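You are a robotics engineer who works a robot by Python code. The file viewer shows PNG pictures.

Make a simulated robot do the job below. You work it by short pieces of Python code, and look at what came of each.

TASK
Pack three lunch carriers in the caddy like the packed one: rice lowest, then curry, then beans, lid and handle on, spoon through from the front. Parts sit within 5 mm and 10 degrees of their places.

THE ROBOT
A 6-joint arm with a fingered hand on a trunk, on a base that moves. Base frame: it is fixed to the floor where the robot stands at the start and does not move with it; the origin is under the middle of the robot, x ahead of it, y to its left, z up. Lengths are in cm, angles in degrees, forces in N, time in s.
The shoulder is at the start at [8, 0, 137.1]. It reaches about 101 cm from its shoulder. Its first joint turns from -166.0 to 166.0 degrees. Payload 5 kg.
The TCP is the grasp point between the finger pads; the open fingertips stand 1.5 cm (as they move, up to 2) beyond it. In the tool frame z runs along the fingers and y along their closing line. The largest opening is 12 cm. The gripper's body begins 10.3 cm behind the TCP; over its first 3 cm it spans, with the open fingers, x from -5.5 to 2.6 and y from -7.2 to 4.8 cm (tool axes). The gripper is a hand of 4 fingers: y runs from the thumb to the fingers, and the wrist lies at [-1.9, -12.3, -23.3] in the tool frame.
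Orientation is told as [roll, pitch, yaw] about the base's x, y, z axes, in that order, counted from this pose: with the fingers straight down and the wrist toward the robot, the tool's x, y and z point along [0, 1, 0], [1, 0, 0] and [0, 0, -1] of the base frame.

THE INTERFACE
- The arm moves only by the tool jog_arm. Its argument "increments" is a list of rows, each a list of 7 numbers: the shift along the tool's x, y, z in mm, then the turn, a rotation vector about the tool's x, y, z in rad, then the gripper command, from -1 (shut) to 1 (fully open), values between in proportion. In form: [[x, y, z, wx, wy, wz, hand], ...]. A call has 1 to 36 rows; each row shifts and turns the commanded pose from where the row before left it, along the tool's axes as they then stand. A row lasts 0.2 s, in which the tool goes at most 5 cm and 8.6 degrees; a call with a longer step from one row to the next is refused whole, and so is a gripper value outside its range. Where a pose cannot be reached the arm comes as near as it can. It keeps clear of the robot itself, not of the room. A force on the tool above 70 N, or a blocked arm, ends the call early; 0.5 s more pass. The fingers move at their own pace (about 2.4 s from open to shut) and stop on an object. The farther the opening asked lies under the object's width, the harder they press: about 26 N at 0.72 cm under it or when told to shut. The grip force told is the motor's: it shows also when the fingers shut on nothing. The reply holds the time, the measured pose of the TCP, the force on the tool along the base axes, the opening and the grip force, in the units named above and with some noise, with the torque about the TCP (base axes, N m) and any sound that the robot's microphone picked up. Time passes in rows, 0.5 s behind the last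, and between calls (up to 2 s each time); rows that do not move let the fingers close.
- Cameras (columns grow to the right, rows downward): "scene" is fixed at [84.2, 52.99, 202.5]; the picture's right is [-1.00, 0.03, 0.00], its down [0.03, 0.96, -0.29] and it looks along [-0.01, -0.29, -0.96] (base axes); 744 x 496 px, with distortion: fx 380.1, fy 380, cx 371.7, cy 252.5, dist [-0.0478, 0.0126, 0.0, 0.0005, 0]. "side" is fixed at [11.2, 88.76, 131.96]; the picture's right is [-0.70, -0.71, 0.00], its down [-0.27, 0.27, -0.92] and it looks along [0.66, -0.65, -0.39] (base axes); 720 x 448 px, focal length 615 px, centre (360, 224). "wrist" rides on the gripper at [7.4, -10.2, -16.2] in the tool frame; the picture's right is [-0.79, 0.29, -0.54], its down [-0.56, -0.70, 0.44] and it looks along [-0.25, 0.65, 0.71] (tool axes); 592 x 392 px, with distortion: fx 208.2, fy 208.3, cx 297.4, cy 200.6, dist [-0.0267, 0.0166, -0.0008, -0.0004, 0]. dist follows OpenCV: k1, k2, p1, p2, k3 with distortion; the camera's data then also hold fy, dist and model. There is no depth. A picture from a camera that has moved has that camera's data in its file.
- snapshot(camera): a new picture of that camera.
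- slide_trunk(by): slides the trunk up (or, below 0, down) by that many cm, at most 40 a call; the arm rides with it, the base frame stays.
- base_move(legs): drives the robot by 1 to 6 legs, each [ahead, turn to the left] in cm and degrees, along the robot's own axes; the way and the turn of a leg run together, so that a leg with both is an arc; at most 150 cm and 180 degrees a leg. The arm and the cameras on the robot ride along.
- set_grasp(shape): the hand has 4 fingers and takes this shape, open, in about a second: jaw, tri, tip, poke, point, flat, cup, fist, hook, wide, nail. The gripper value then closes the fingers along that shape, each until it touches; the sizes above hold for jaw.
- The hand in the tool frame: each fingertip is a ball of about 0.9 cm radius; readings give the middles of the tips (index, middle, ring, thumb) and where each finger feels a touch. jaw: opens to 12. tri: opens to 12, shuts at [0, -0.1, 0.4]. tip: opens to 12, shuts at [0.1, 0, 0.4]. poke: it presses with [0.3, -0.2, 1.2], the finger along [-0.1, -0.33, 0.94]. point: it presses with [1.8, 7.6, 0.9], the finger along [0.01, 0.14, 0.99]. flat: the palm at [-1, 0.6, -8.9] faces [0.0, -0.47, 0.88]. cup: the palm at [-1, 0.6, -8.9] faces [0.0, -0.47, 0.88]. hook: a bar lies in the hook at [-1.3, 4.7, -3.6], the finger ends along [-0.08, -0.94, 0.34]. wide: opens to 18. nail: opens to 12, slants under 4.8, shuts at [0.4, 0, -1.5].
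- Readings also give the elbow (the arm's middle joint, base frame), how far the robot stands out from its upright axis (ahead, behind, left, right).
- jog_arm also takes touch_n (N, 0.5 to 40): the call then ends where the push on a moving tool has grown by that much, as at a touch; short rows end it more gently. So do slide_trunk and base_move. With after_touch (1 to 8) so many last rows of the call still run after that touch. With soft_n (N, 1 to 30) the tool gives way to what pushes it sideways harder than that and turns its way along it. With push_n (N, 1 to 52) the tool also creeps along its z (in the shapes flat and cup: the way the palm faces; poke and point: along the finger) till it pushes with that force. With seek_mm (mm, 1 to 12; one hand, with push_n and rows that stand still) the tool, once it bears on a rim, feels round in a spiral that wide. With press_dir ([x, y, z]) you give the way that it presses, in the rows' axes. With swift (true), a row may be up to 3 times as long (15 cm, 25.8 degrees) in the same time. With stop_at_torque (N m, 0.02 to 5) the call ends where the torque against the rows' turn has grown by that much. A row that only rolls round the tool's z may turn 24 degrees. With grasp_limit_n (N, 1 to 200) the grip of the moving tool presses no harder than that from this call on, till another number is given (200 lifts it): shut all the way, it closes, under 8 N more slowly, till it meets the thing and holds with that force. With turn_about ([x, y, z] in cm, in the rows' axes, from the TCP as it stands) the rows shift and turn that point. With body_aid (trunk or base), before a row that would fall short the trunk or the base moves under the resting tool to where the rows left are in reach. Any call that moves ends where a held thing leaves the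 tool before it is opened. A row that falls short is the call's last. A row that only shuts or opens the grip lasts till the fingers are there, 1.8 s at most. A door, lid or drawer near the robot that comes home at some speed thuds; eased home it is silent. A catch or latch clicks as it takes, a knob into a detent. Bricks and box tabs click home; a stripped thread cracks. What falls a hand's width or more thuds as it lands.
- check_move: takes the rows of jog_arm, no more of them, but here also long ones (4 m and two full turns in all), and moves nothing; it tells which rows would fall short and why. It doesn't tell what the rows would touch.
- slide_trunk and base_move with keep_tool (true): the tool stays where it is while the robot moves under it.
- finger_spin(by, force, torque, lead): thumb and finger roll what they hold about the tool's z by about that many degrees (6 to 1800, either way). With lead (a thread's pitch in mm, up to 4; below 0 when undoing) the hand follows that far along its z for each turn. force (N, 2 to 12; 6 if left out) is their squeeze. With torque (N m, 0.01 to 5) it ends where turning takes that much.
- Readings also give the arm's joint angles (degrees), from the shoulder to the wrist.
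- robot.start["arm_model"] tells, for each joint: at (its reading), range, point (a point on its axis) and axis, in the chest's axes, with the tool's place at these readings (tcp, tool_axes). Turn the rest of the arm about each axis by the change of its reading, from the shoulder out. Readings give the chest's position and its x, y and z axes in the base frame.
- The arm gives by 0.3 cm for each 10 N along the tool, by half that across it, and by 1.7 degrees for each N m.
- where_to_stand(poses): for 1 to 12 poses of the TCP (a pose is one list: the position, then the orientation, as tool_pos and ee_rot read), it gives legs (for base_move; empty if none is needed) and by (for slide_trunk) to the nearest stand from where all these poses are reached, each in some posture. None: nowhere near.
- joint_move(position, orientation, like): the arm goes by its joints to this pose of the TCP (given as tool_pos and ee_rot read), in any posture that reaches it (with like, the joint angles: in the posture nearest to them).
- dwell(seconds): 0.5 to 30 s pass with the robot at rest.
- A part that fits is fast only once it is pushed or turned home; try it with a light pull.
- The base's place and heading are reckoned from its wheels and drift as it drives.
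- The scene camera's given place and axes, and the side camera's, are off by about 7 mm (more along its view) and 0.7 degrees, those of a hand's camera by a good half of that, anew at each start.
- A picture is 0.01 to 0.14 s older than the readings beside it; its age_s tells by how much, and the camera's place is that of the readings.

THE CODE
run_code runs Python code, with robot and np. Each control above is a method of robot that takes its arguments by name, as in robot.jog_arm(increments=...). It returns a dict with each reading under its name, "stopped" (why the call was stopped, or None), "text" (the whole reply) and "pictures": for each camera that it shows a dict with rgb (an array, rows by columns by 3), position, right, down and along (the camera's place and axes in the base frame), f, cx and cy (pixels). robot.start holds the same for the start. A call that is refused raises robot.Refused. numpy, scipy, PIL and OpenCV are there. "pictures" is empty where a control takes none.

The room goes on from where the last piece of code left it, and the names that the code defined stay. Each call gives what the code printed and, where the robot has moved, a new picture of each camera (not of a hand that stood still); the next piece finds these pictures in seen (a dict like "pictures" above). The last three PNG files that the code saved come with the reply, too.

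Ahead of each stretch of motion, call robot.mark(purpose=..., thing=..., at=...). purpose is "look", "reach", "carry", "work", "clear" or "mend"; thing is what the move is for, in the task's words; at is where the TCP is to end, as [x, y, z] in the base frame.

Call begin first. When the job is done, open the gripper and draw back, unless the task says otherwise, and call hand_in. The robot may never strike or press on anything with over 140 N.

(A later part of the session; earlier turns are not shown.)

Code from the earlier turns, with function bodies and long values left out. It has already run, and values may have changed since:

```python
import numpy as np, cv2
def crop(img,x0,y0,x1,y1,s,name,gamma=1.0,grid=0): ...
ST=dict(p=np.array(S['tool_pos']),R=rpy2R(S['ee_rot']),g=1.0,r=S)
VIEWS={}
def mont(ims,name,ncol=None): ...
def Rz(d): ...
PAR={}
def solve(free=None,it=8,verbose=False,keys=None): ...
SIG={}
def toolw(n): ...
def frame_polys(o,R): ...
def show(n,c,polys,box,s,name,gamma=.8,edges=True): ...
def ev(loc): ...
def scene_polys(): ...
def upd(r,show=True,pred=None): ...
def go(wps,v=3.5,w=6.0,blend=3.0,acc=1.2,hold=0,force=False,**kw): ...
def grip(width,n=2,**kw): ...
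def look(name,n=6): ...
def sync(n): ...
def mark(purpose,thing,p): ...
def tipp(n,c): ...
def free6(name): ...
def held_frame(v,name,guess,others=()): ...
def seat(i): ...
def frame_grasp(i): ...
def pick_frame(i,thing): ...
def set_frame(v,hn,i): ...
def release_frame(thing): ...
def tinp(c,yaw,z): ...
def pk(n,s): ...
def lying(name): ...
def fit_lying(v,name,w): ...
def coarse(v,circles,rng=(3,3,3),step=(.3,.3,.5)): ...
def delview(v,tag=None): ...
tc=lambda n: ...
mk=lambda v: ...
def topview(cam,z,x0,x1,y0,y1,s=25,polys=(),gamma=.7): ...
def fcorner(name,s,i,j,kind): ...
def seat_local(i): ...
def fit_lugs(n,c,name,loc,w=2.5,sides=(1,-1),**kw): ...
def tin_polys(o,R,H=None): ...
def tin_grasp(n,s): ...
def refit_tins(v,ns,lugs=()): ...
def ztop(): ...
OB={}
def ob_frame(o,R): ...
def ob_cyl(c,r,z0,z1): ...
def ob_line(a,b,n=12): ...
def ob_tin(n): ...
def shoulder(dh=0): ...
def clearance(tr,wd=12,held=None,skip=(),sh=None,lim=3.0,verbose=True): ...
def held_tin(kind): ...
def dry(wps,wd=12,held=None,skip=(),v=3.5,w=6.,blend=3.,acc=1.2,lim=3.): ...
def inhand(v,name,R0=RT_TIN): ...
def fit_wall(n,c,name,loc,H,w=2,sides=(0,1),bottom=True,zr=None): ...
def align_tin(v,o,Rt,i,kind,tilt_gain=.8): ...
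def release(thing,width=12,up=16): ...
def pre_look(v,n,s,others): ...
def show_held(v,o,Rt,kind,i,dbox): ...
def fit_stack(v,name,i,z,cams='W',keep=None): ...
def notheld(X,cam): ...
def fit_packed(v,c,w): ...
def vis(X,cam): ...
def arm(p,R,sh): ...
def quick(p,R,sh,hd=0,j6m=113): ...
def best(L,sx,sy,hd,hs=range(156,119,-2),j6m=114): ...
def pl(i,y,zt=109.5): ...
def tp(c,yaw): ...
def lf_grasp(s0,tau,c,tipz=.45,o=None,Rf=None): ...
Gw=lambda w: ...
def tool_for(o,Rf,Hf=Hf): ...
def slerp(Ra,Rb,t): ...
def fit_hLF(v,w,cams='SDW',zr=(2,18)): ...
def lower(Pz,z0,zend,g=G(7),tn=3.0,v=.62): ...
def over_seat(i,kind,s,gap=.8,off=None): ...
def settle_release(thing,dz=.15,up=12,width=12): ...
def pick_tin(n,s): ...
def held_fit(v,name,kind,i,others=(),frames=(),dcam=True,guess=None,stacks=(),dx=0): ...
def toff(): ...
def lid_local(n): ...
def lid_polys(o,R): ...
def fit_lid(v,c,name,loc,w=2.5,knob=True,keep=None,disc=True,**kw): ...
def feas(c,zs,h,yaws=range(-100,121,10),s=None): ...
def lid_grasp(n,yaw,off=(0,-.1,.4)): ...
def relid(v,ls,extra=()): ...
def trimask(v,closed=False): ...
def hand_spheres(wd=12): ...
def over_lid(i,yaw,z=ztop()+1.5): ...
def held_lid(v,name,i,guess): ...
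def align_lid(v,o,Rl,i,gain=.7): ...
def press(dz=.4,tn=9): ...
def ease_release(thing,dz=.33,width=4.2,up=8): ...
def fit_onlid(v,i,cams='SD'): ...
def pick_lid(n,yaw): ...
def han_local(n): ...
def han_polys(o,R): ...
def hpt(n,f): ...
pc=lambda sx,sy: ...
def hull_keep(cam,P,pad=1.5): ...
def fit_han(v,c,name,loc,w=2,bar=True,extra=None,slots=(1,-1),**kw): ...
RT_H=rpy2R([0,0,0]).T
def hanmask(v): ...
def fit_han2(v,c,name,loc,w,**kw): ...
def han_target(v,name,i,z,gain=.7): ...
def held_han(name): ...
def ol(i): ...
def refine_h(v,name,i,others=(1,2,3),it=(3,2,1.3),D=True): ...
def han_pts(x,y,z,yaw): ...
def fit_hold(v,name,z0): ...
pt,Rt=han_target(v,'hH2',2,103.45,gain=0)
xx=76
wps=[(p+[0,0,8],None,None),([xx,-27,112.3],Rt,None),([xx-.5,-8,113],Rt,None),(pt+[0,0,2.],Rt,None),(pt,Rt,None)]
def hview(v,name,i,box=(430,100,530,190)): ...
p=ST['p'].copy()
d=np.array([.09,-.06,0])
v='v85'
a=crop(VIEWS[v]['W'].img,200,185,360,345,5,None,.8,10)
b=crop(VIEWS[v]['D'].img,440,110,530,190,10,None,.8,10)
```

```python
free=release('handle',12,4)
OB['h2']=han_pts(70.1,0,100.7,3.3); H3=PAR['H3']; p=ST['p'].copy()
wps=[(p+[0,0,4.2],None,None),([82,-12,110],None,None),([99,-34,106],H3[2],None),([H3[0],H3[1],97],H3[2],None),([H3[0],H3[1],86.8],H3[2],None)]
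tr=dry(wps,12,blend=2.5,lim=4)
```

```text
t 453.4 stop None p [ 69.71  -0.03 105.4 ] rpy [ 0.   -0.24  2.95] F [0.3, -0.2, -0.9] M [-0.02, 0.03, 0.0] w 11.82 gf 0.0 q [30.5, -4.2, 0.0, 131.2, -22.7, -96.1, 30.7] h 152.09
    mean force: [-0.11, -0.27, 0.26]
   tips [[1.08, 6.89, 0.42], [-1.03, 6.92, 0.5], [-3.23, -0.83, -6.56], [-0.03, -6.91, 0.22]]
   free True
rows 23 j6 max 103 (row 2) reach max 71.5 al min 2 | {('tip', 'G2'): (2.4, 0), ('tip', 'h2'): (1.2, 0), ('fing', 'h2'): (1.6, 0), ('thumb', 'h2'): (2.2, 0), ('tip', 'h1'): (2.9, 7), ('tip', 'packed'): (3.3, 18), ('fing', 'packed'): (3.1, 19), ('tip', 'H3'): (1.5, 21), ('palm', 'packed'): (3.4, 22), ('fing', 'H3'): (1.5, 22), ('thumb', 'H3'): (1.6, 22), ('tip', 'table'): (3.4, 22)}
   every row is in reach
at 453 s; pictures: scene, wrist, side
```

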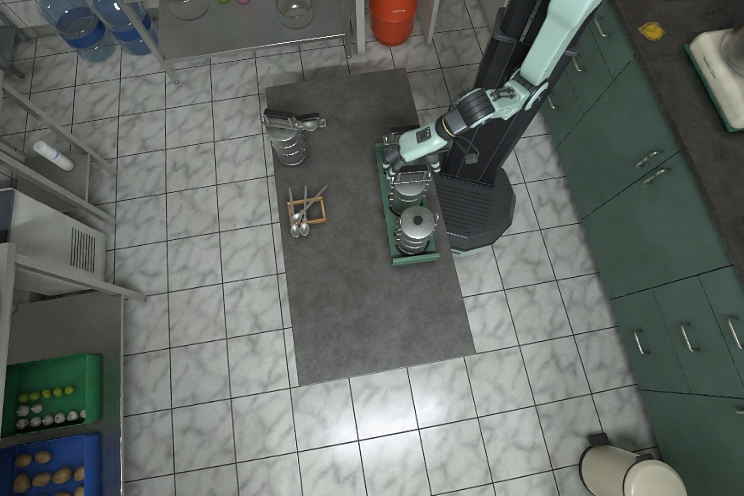

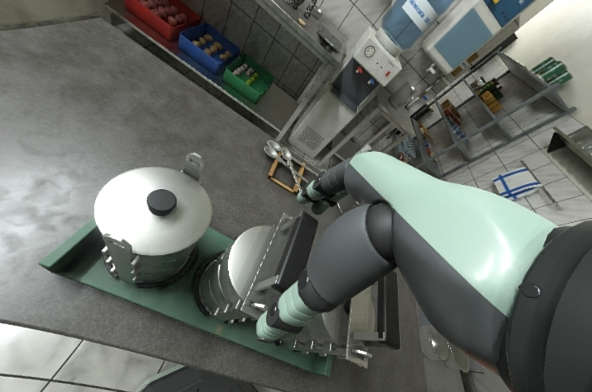

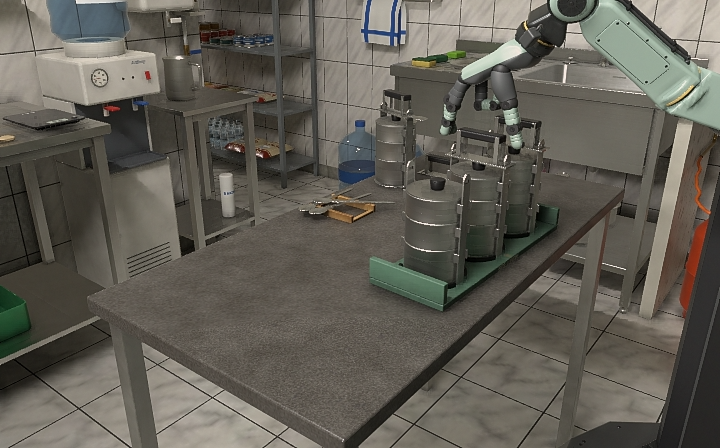

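```python
wps=[(p+[0,0,4.5],None,None),([82,-12,110.3],None,None),([98,-35,106],H3[2],None),([H3[0],H3[1]-.5,97],H3[2],None),([H3[0],H3[1],89.8],H3[2],None)]
mark('reach','handle',[H3[0],H3[1],86.8])
go(wps,blend=2.5,hold=1)
v='v86'; look(v); print(PAR['H3'],SIG['H3'])
for w in (3,2,1.3):
    fit_han(v,'W','H3',han_local('H3'),w,slots=(-1,)); solve(['H3','n_'+v],it=3)
print(PAR['H3'],PAR['n_'+v],toolw(v)[0])
show(v,'W',han_polys(*ev(han_local('H3'))),np.array([200,185,360,345]),5,'w.png')
```

```text
t 458.4 stop None p [103.15 -32.85  89.7 ] rpy [ 0.   -0.02  7.23] F [-0.1, -1.3, -0.1] M [0.0, -0.02, 0.02] w 11.82 gf 0.1 q [86.1, 30.7, 0.0, 55.4, 15.6, -51.9, -26.4] h 152.09
[103.17 -32.8    7.29] [0.01 0.01 0.09]
[103.17 -32.8    7.3 ] [ 0.02  0.1  -0.    0.   -0.01 -0.  ] [103.15 -32.8   89.6 ]
at 458 s; pictures: scene, wrist, side, w.png
```

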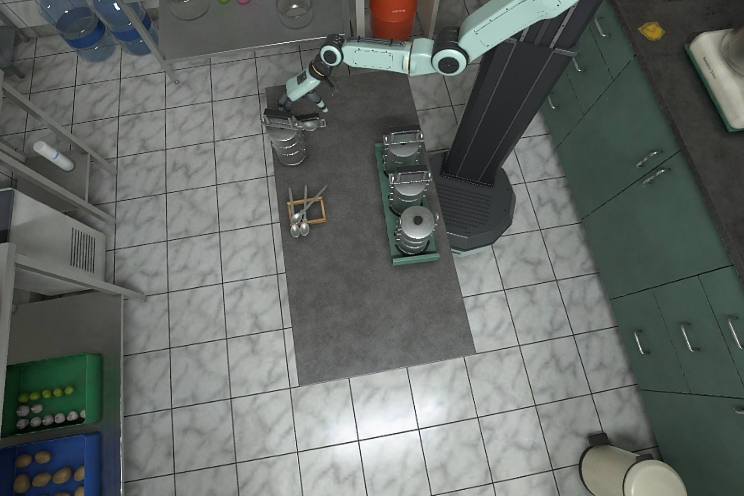

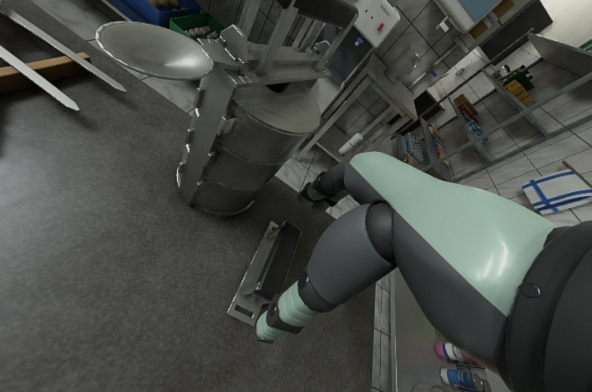

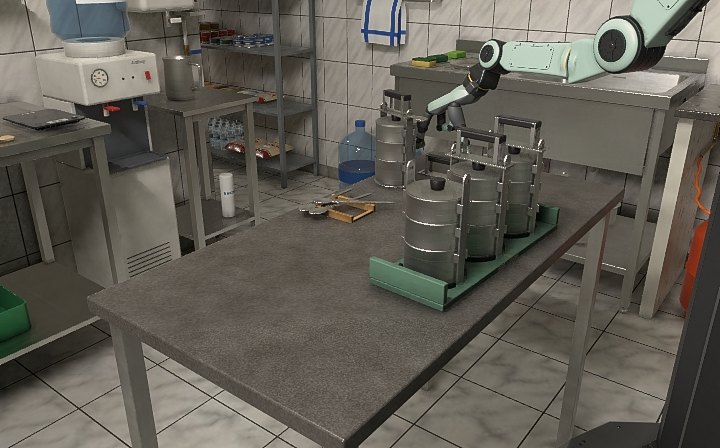

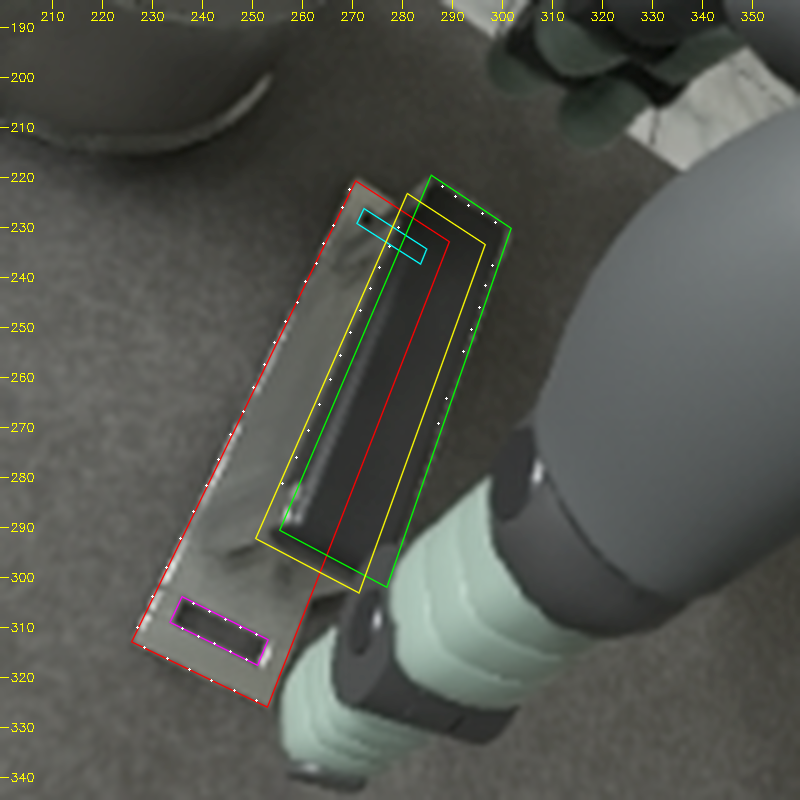

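```python
sync(v); H3=PAR['H3']
go([([H3[0],H3[1],86.7],H3[2],None)],v=2,hold=1)
v='v87a'; look(v)
r=grip(7.5,3)
v='v87'; look(v); hanmask(v)
a=fit_hold(v,'hH3',toolw(v)[0][2]-81.89); b=crop(VIEWS['v86']['W'].img,80,0,380,150,4,None,.7,10); mont([b],'w2.png'); mont([a],'w.png')
```

```text
t 459.7 stop None p [103.13 -32.81  86.68] rpy [0.01 0.02 7.52] F [-0.1, 0.6, 0.6] M [-0.01, 0.02, -0.01] w 11.82 gf 0.0 q [86.1, 32.3, 0.0, 47.5, 17.5, -46.1, -29.4] h 152.09
t 461.4 stop None p [103.1  -32.81  86.66] rpy [0.02 0.04 7.59] F [-0.3, 0.9, -1.0] M [-0.03, 0.05, 0.02] w 8.33 gf 12.8 q [86.1, 32.3, 0.0, 47.5, 17.5, -46.1, -29.3] h 152.09
    mean force: [-0.03, 0.02, -0.36] | touch: [[1.12, 4.36, 0.54], [-1.1, 4.35, 0.44], -, [-0.01, -4.45, 0.46]]
   tips [[1.1, 4.98, 0.47], [-1.08, 5.03, 0.36], [-3.28, -0.83, -7.24], [0.02, -5.17, 0.42]]
[-0.19  0.09  4.8   0.01  0.4   0.05] [0.03 0.04 0.1  1.51 0.42 0.52] [103.18 -32.98  81.84] [0.44 0.1  7.61]
at 461 s; pictures: scene, wrist, side, w2.png, w.png
```

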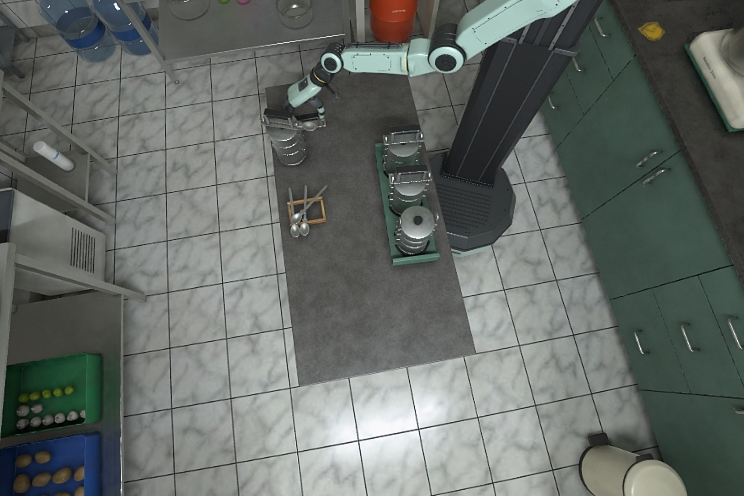

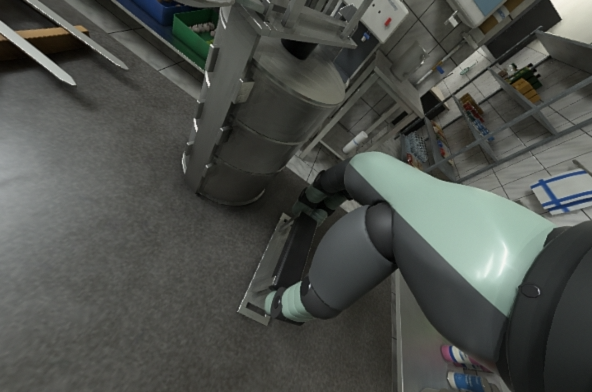

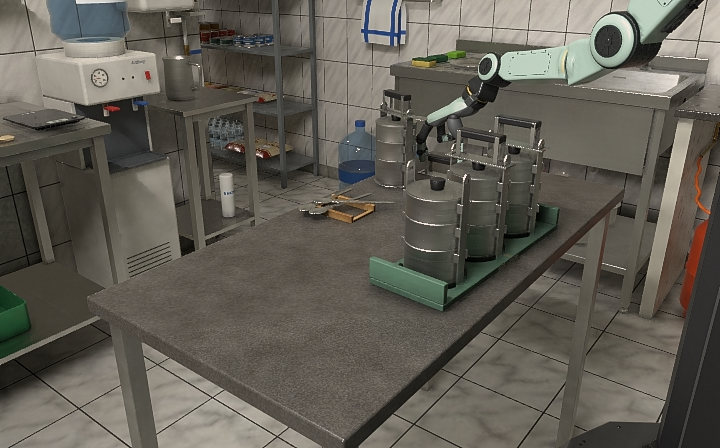

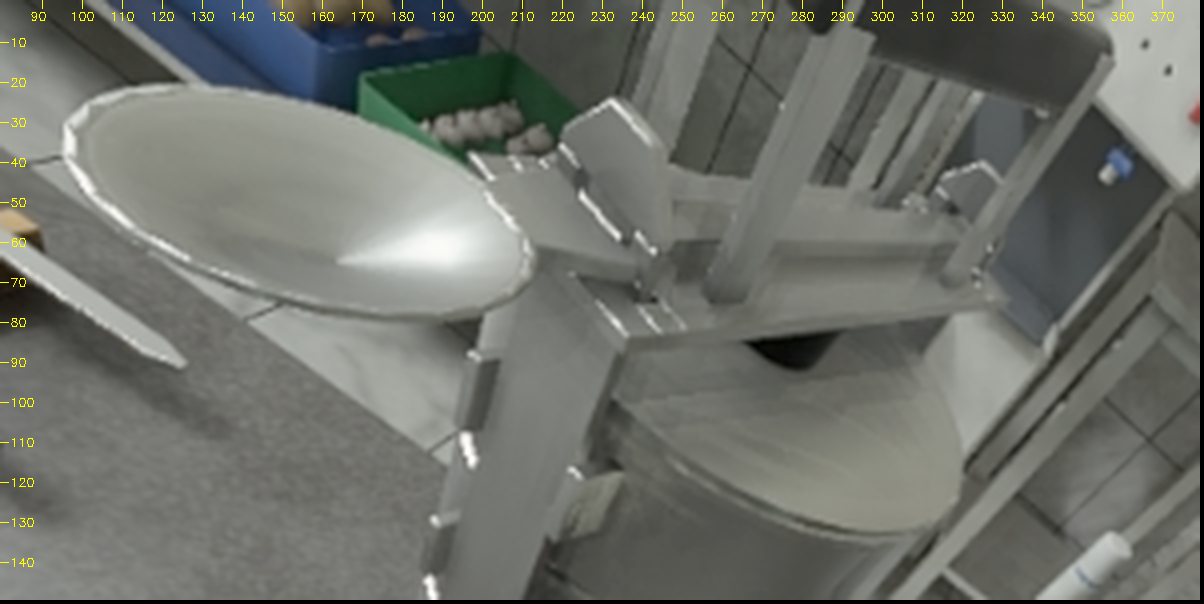

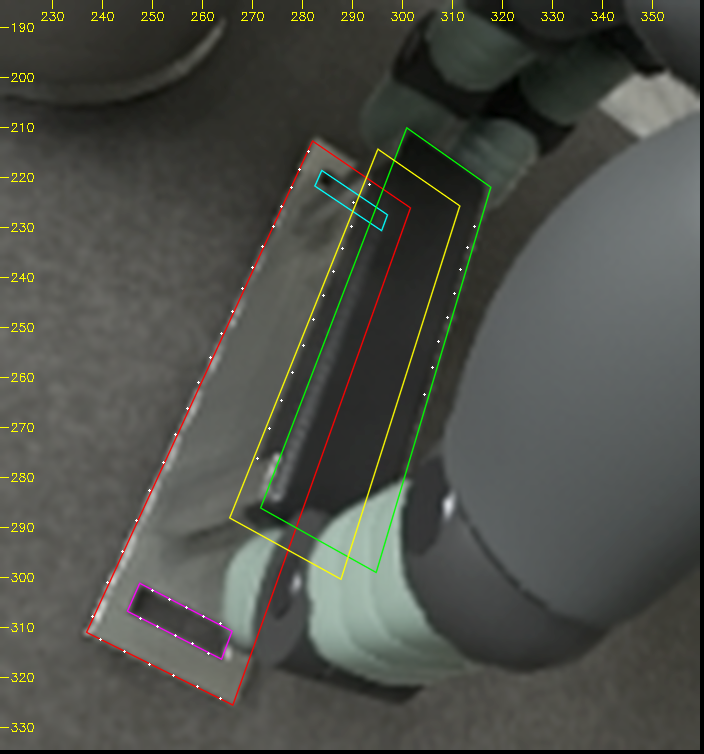

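```python
OB.pop('H3'); sync(v); p=ST['p'].copy(); pt,Rt=han_target(v,'hH3',3,103.4,gain=0); pt=pt+[0,-.1,0]
wps=[(p+[0,-.3,6],None,None),([90,-33,106],Rt,None),([83,-14,112.5],Rt,None),([73,9,112.5],Rt,None),(pt+[0,0,2.],Rt,None),(pt,Rt,None)]
tr=dry(wps,8.6,held_han('hH3'),blend=2.5,lim=4)
for a,R in tr: print(a.round(1),end=' ')
```

```text
rows 26 j6 max 107 (row 21) reach max 71.1 al min 15 | {('tip', 'packed'): (3.6, 0), ('fing', 'packed'): (3.3, 0), ('palm', 'packed'): (3.4, 0), ('held', 'packed'): (3.8, 0), ('tip', 'table'): (4.0, 0), ('held', 'table'): (0.4, 0), ('held', 'h1'): (2.1, 14), ('held', 'h2'): (2.0, 19), ('held', 'G3'): (0.9, 25), ('held', 'S3'): (2.8, 25)}
   every row is in reach
[103.1 -32.8  87.3] [103.1 -32.9  89.2] [102.7 -33.1  92.2] [100.8 -33.1  95. ] [ 98.3 -33.1  97.5] [ 95.9 -33.1  99.9] [ 93.5 -33.  102.4] [ 91.1 -32.9 104.9] [ 89.2 -30.8 106.7] [ 88.1 -27.7 107.8] [ 86.9 -24.6 108.9] [ 85.8 -21.6 109.9] [ 84.6 -18.5 111. ] [ 83.5 -15.4 112. ] [ 82.2 -12.2 112.5] [ 80.8  -9.  112.5] [ 79.4  -5.8 112.5] [ 78.1  -2.7 112.5] [ 76.7   0.5 112.5] [ 75.3   3.7 112.5] [ 73.9   6.9 112.5] [ 72.1   9.8 112. ] [ 70.2  11.8 111. ] [ 69.   13.1 109.9] [ 68.6  13.4 108.7] [ 68.6  13.4 108.2]
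at 461 s; pictures: scene, wrist, side
```

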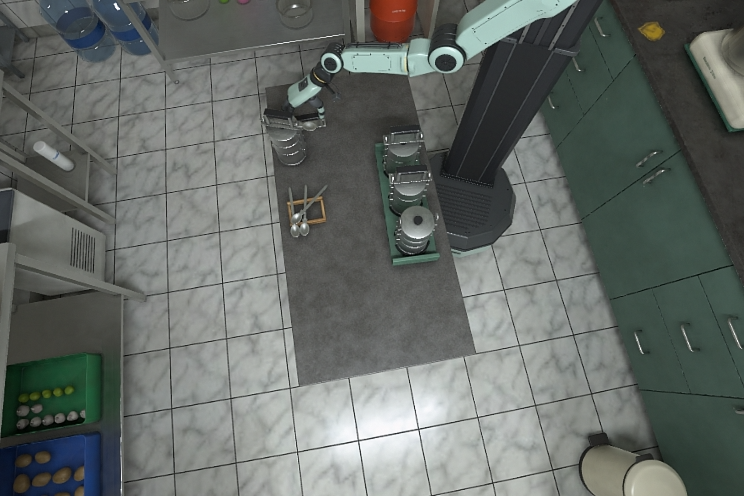

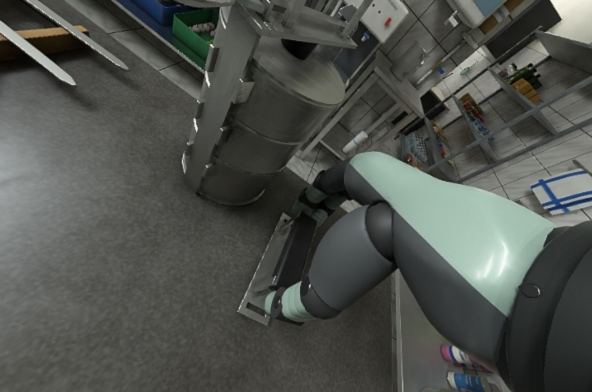

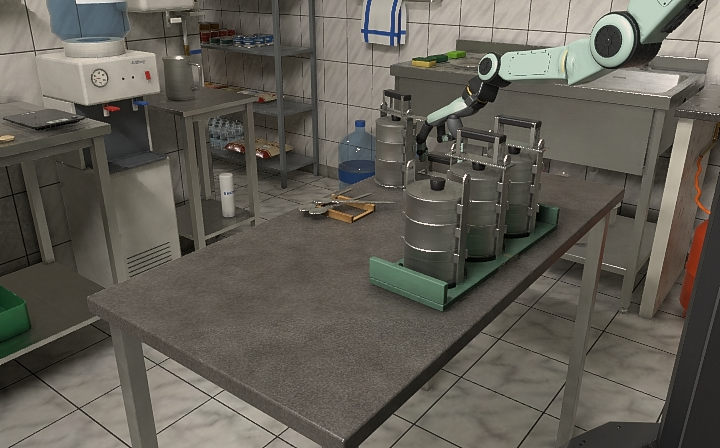

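```python
mark('carry','handle',pt-[0,0,2.8])
go(wps,blend=2.5,hold=1)
v='v88'; look(v); hanmask(v)
o,Rh=refine_h(v,'hH3',3,others=(3,)); hview(v,'hH3',3,(385,115,485,205))
```

```text
t 467.1 stop None p [ 68.9   13.58 108.36] rpy [0.18 0.11 4.  ] F [0.0, -0.2, -1.2] M [-0.01, 0.0, 0.03] w 8.32 gf 12.9 q [15.8, 11.0, 0.0, 118.8, -29.4, -103.5, 39.3] h 152.09
    touch: [[1.11, 4.43, 0.45], [-1.07, 4.33, 0.34], -, [0.17, -4.5, 0.44]]
n [ 0.12  0.21  0.12  0.04 -0.04 -0.  ] [0.06 0.04 0.16 0.2  0.2  0.2 ] h [-0.16  0.07  4.73 -0.03  0.26  0.  ] 
 o [ 69.09  13.65 103.75] [0.47 0.06 4.  ] G [68.74 13.32  4.35] OL [68.72 13.39 98.77]
at 467 s; pictures: scene, wrist, side, w.png, d.png
```

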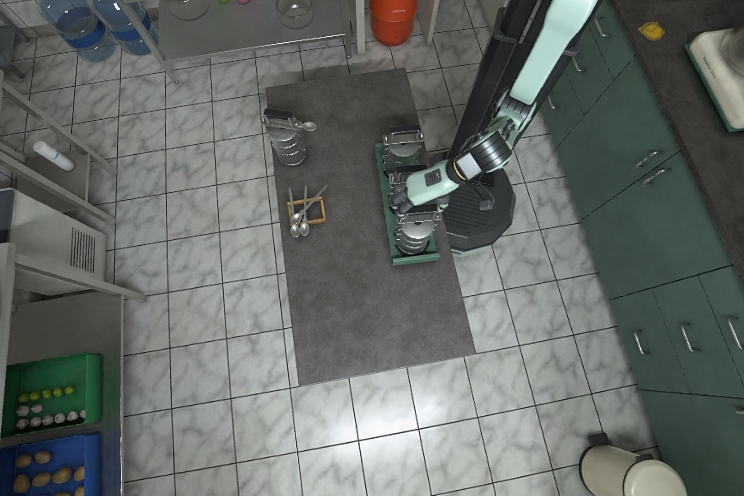

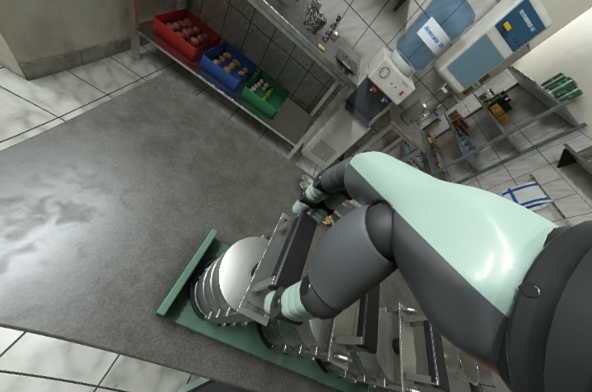

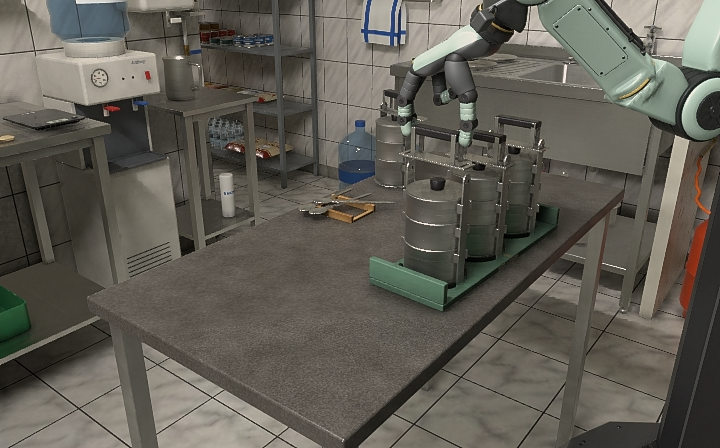

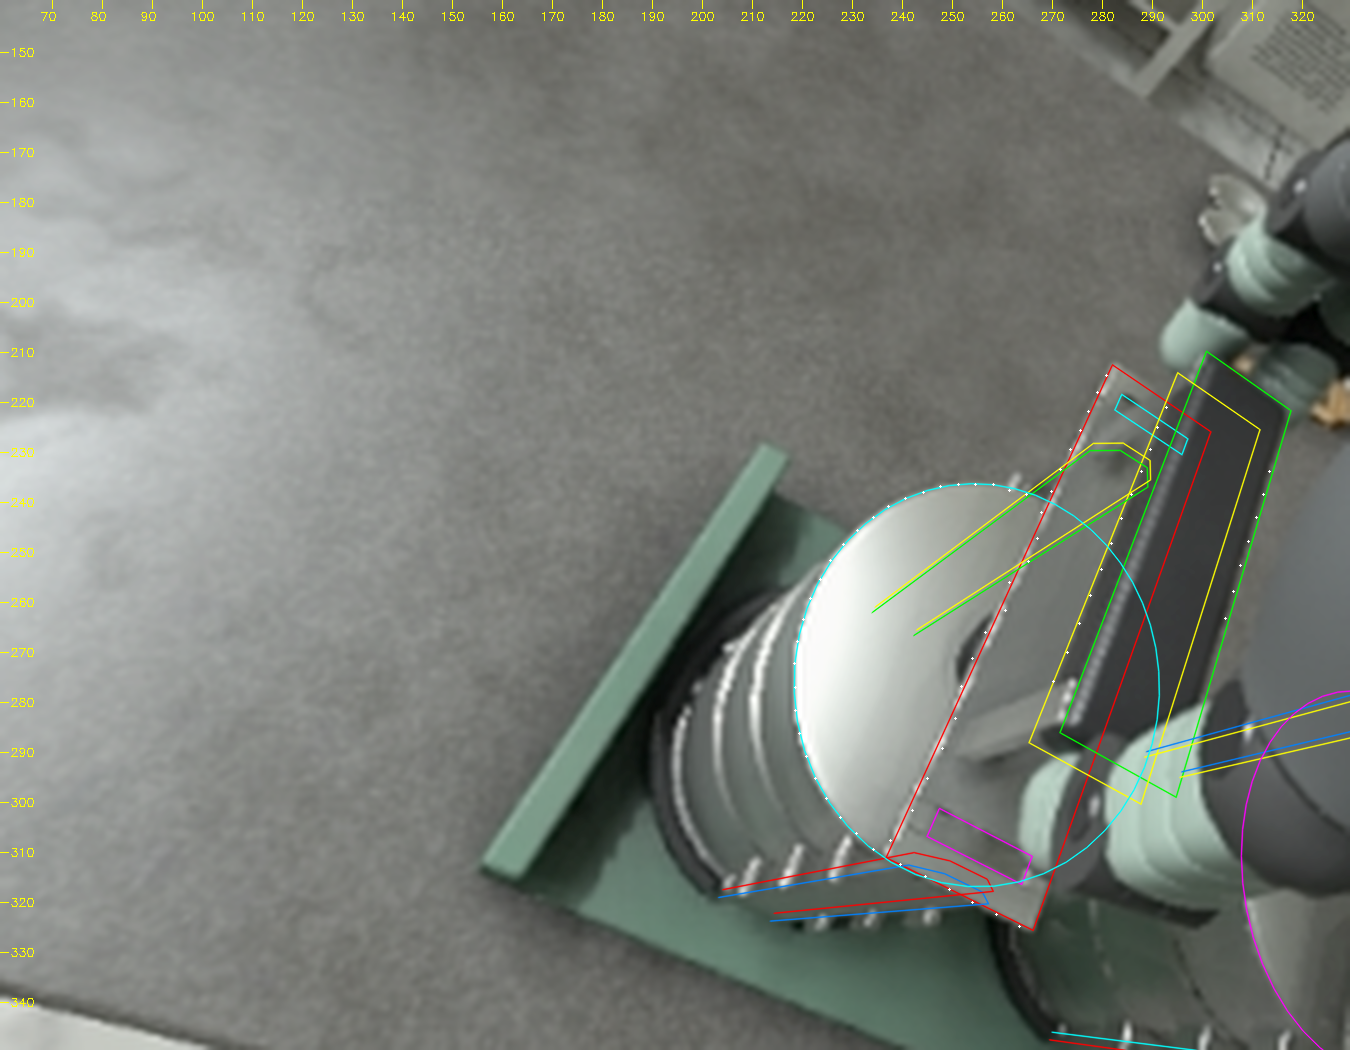

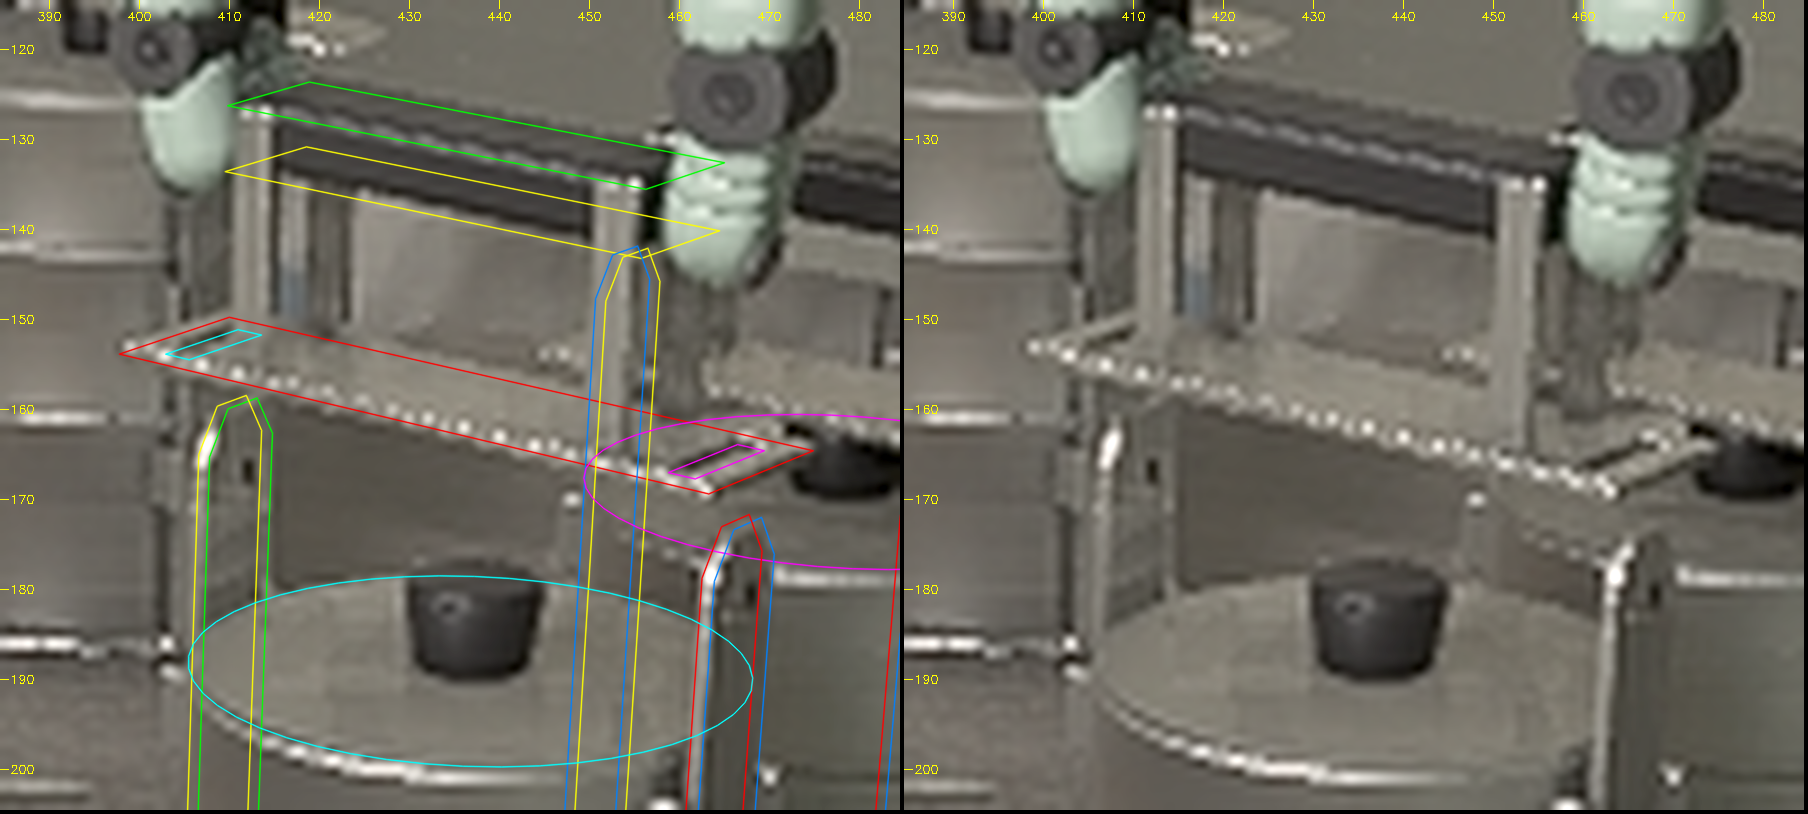

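```python
sync(v); p=ST['p'].copy(); d=np.r_[68.78-o[0],13.38-o[1],-.55]
r=go([(p+d,Rz(.3)@ST['R'],None)],v=.5,hold=2)
v='v89'; look(v); hanmask(v)
o,Rh=refine_h(v,'hH3',3,others=(3,)); hview(v,'hH3',3,(385,115,485,205))
```

```text
t 468.0 stop None p [ 68.66  13.44 107.84] rpy [0.18 0.12 4.42] F [0.0, -0.3, 0.0] M [0.02, -0.01, 0.0] w 8.42 gf 13.2 q [15.7, 10.1, 0.0, 119.0, -29.1, -102.7, 39.3] h 152.09
    mean force: [-0.54, -0.41, -1.0] | touch: [[1.15, 4.28, 0.51], [-1.1, 4.43, 0.54], -, [-0.13, -4.43, 0.36]]
n [ 0.15  0.2   0.16  0.04 -0.05  0.  ] [0.06 0.04 0.16 0.2  0.2  0.2 ] h [-0.17  0.05  4.71  0.31  0.22 -0.18] 
 o [ 68.82  13.4  103.2 ] [0.39 0.44 4.71] G [68.74 13.32  4.35] OL [68.72 13.39 98.77]
at 468 s; pictures: scene, wrist, side, w.png, d.png
```

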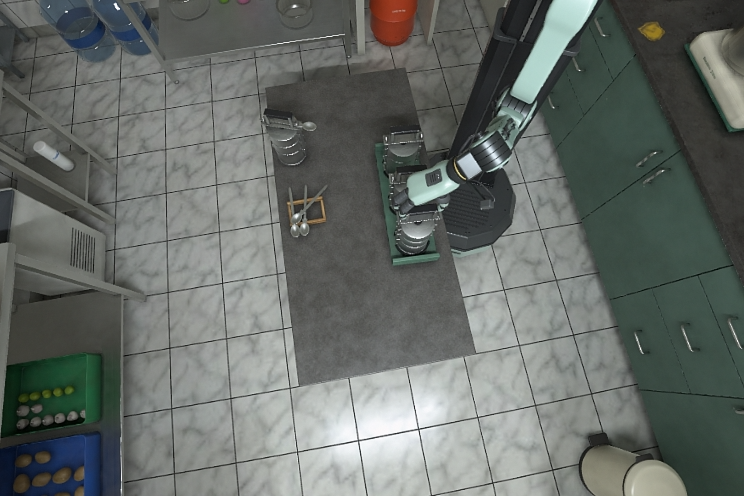

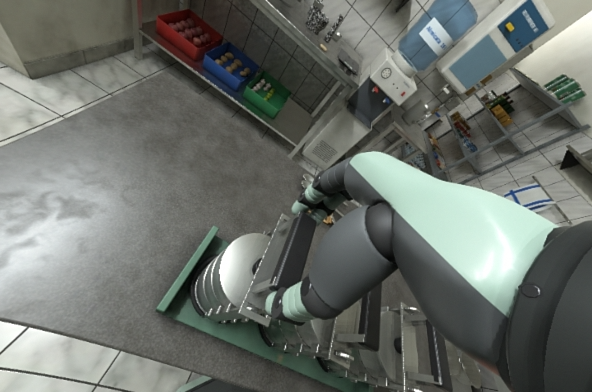

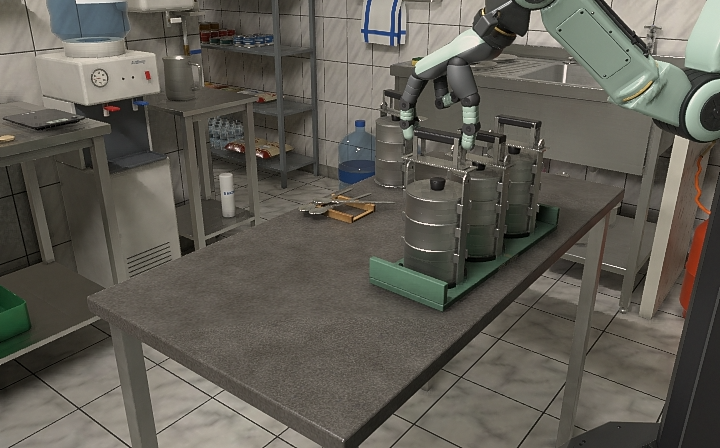

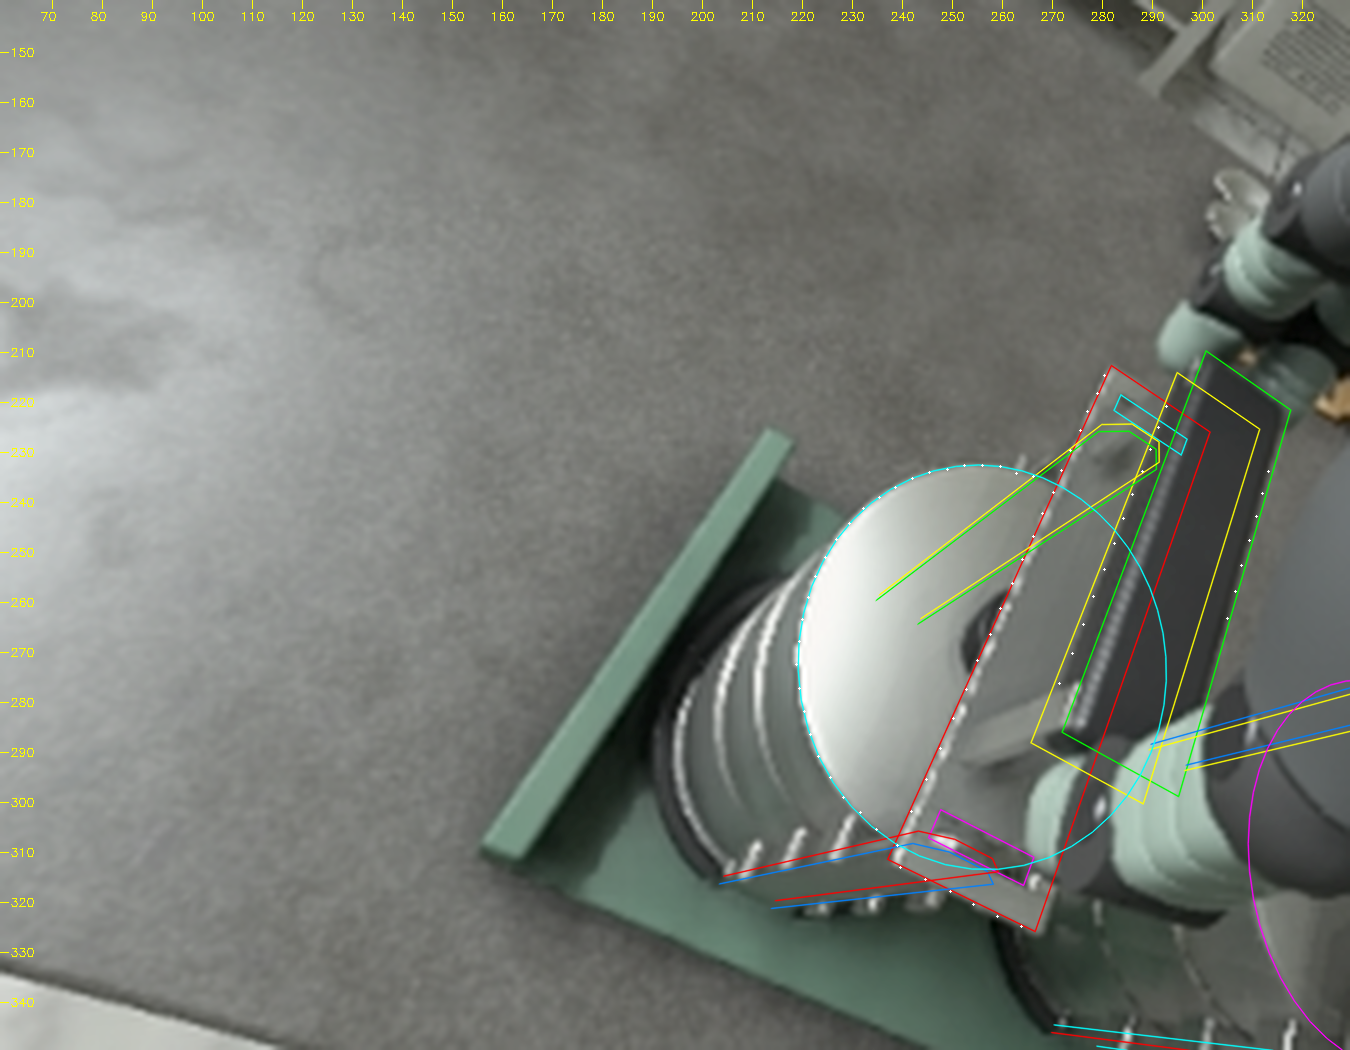

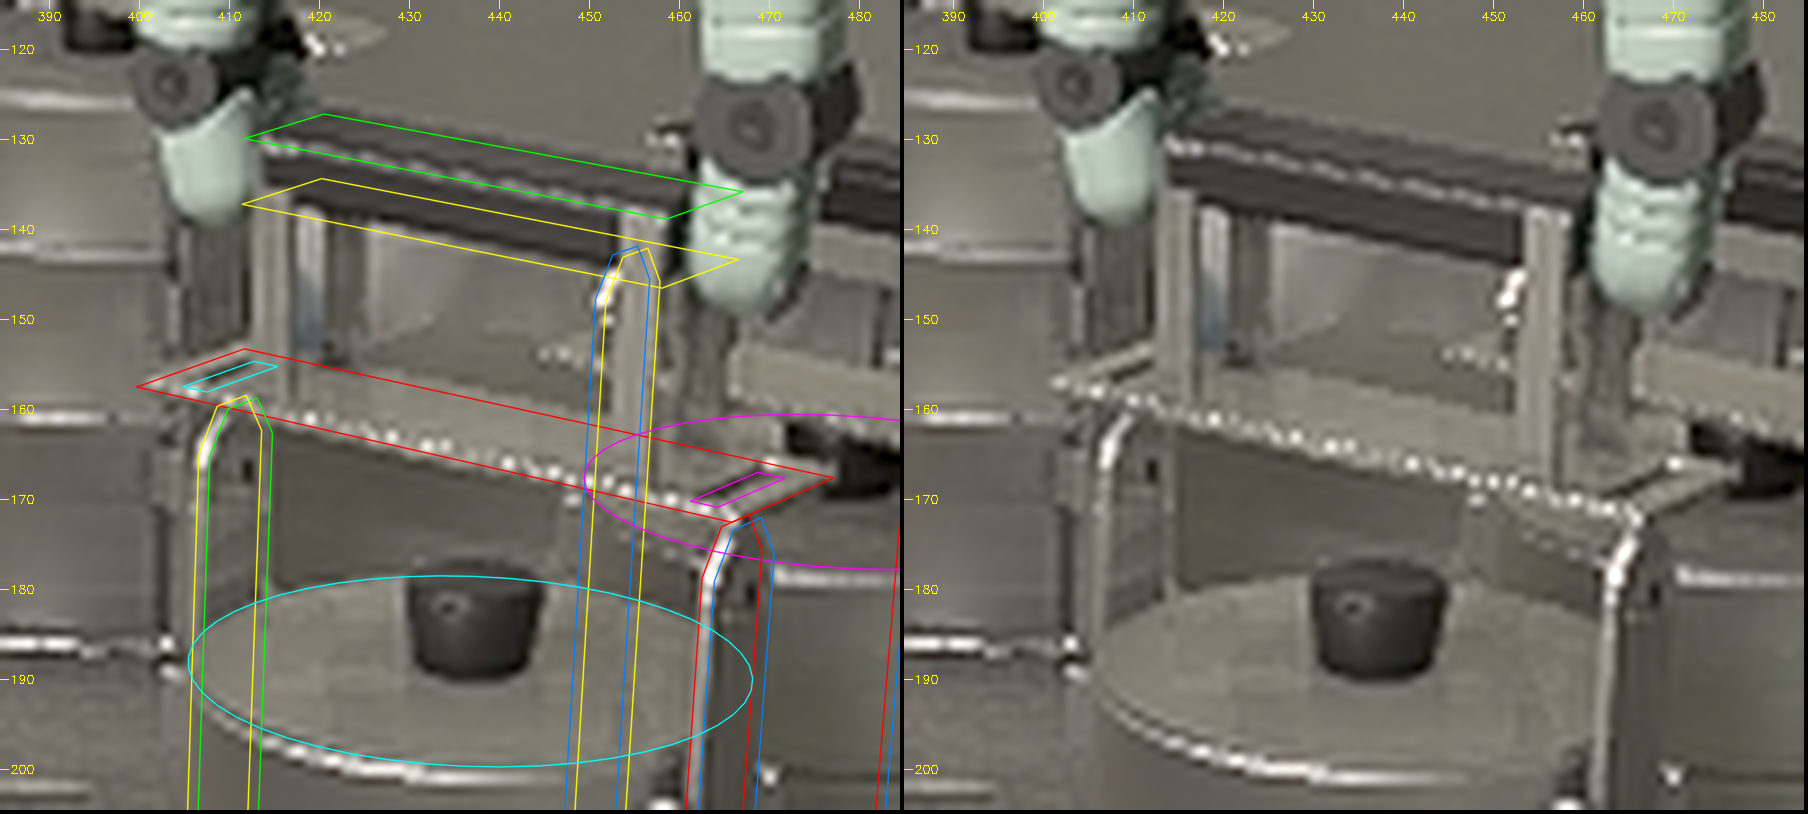

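```python
sync(v); p=ST['p'].copy(); d=np.array([-.03,-.03,0])
r=go([(p+d+[0,0,-.3],None,None),(p+d+[0,0,-3.05],None,None)],v=.5,blend=.1,touch_n=2.5)
v='v90'; look(v); hanmask(v); o,Rh=refine_h(v,'hH3',3,others=(3,))
a=crop(VIEWS[v]['W'].img,200,185,360,345,5,None,.8,10); b=crop(VIEWS[v]['D'].img,392,125,482,205,10,None,.8,10); mont([a,b],'w.png')
```

```text
t 470.0 stop stopped in row 7: the force on the tool changed by as much as was asked; the commanded pose now lies on the row's line, as far along as the tool got p [ 68.59  13.25 105.25] rpy [0.19 0.1  4.51] F [-0.3, -0.2, -0.1] M [-0.01, -0.02, 0.0] w 8.37 gf 13.3 q [15.7, 8.1, 0.0, 116.7, -28.7, -98.9, 41.5] h 152.09
    touch: [[1.18, 4.29, 0.45], [-1.21, 4.25, 0.47], -, [-0.04, -4.46, 0.44]] | stopped in row 7: the force on the tool changed by as much as was asked; the commanded pose now lies on the row's line, as far along as the tool got
n [ 0.11  0.24  0.09  0.04 -0.02  0.  ] [0.06 0.03 0.15 0.2  0.2  0.2 ] h [-0.15  0.04  4.68  0.26  0.21 -0.11] 
 o [ 68.74  13.36 100.65] [0.42 0.36 4.62] G [68.74 13.32  4.35] OL [68.72 13.39 98.77]
at 470 s; pictures: scene, wrist, side, w.png
```

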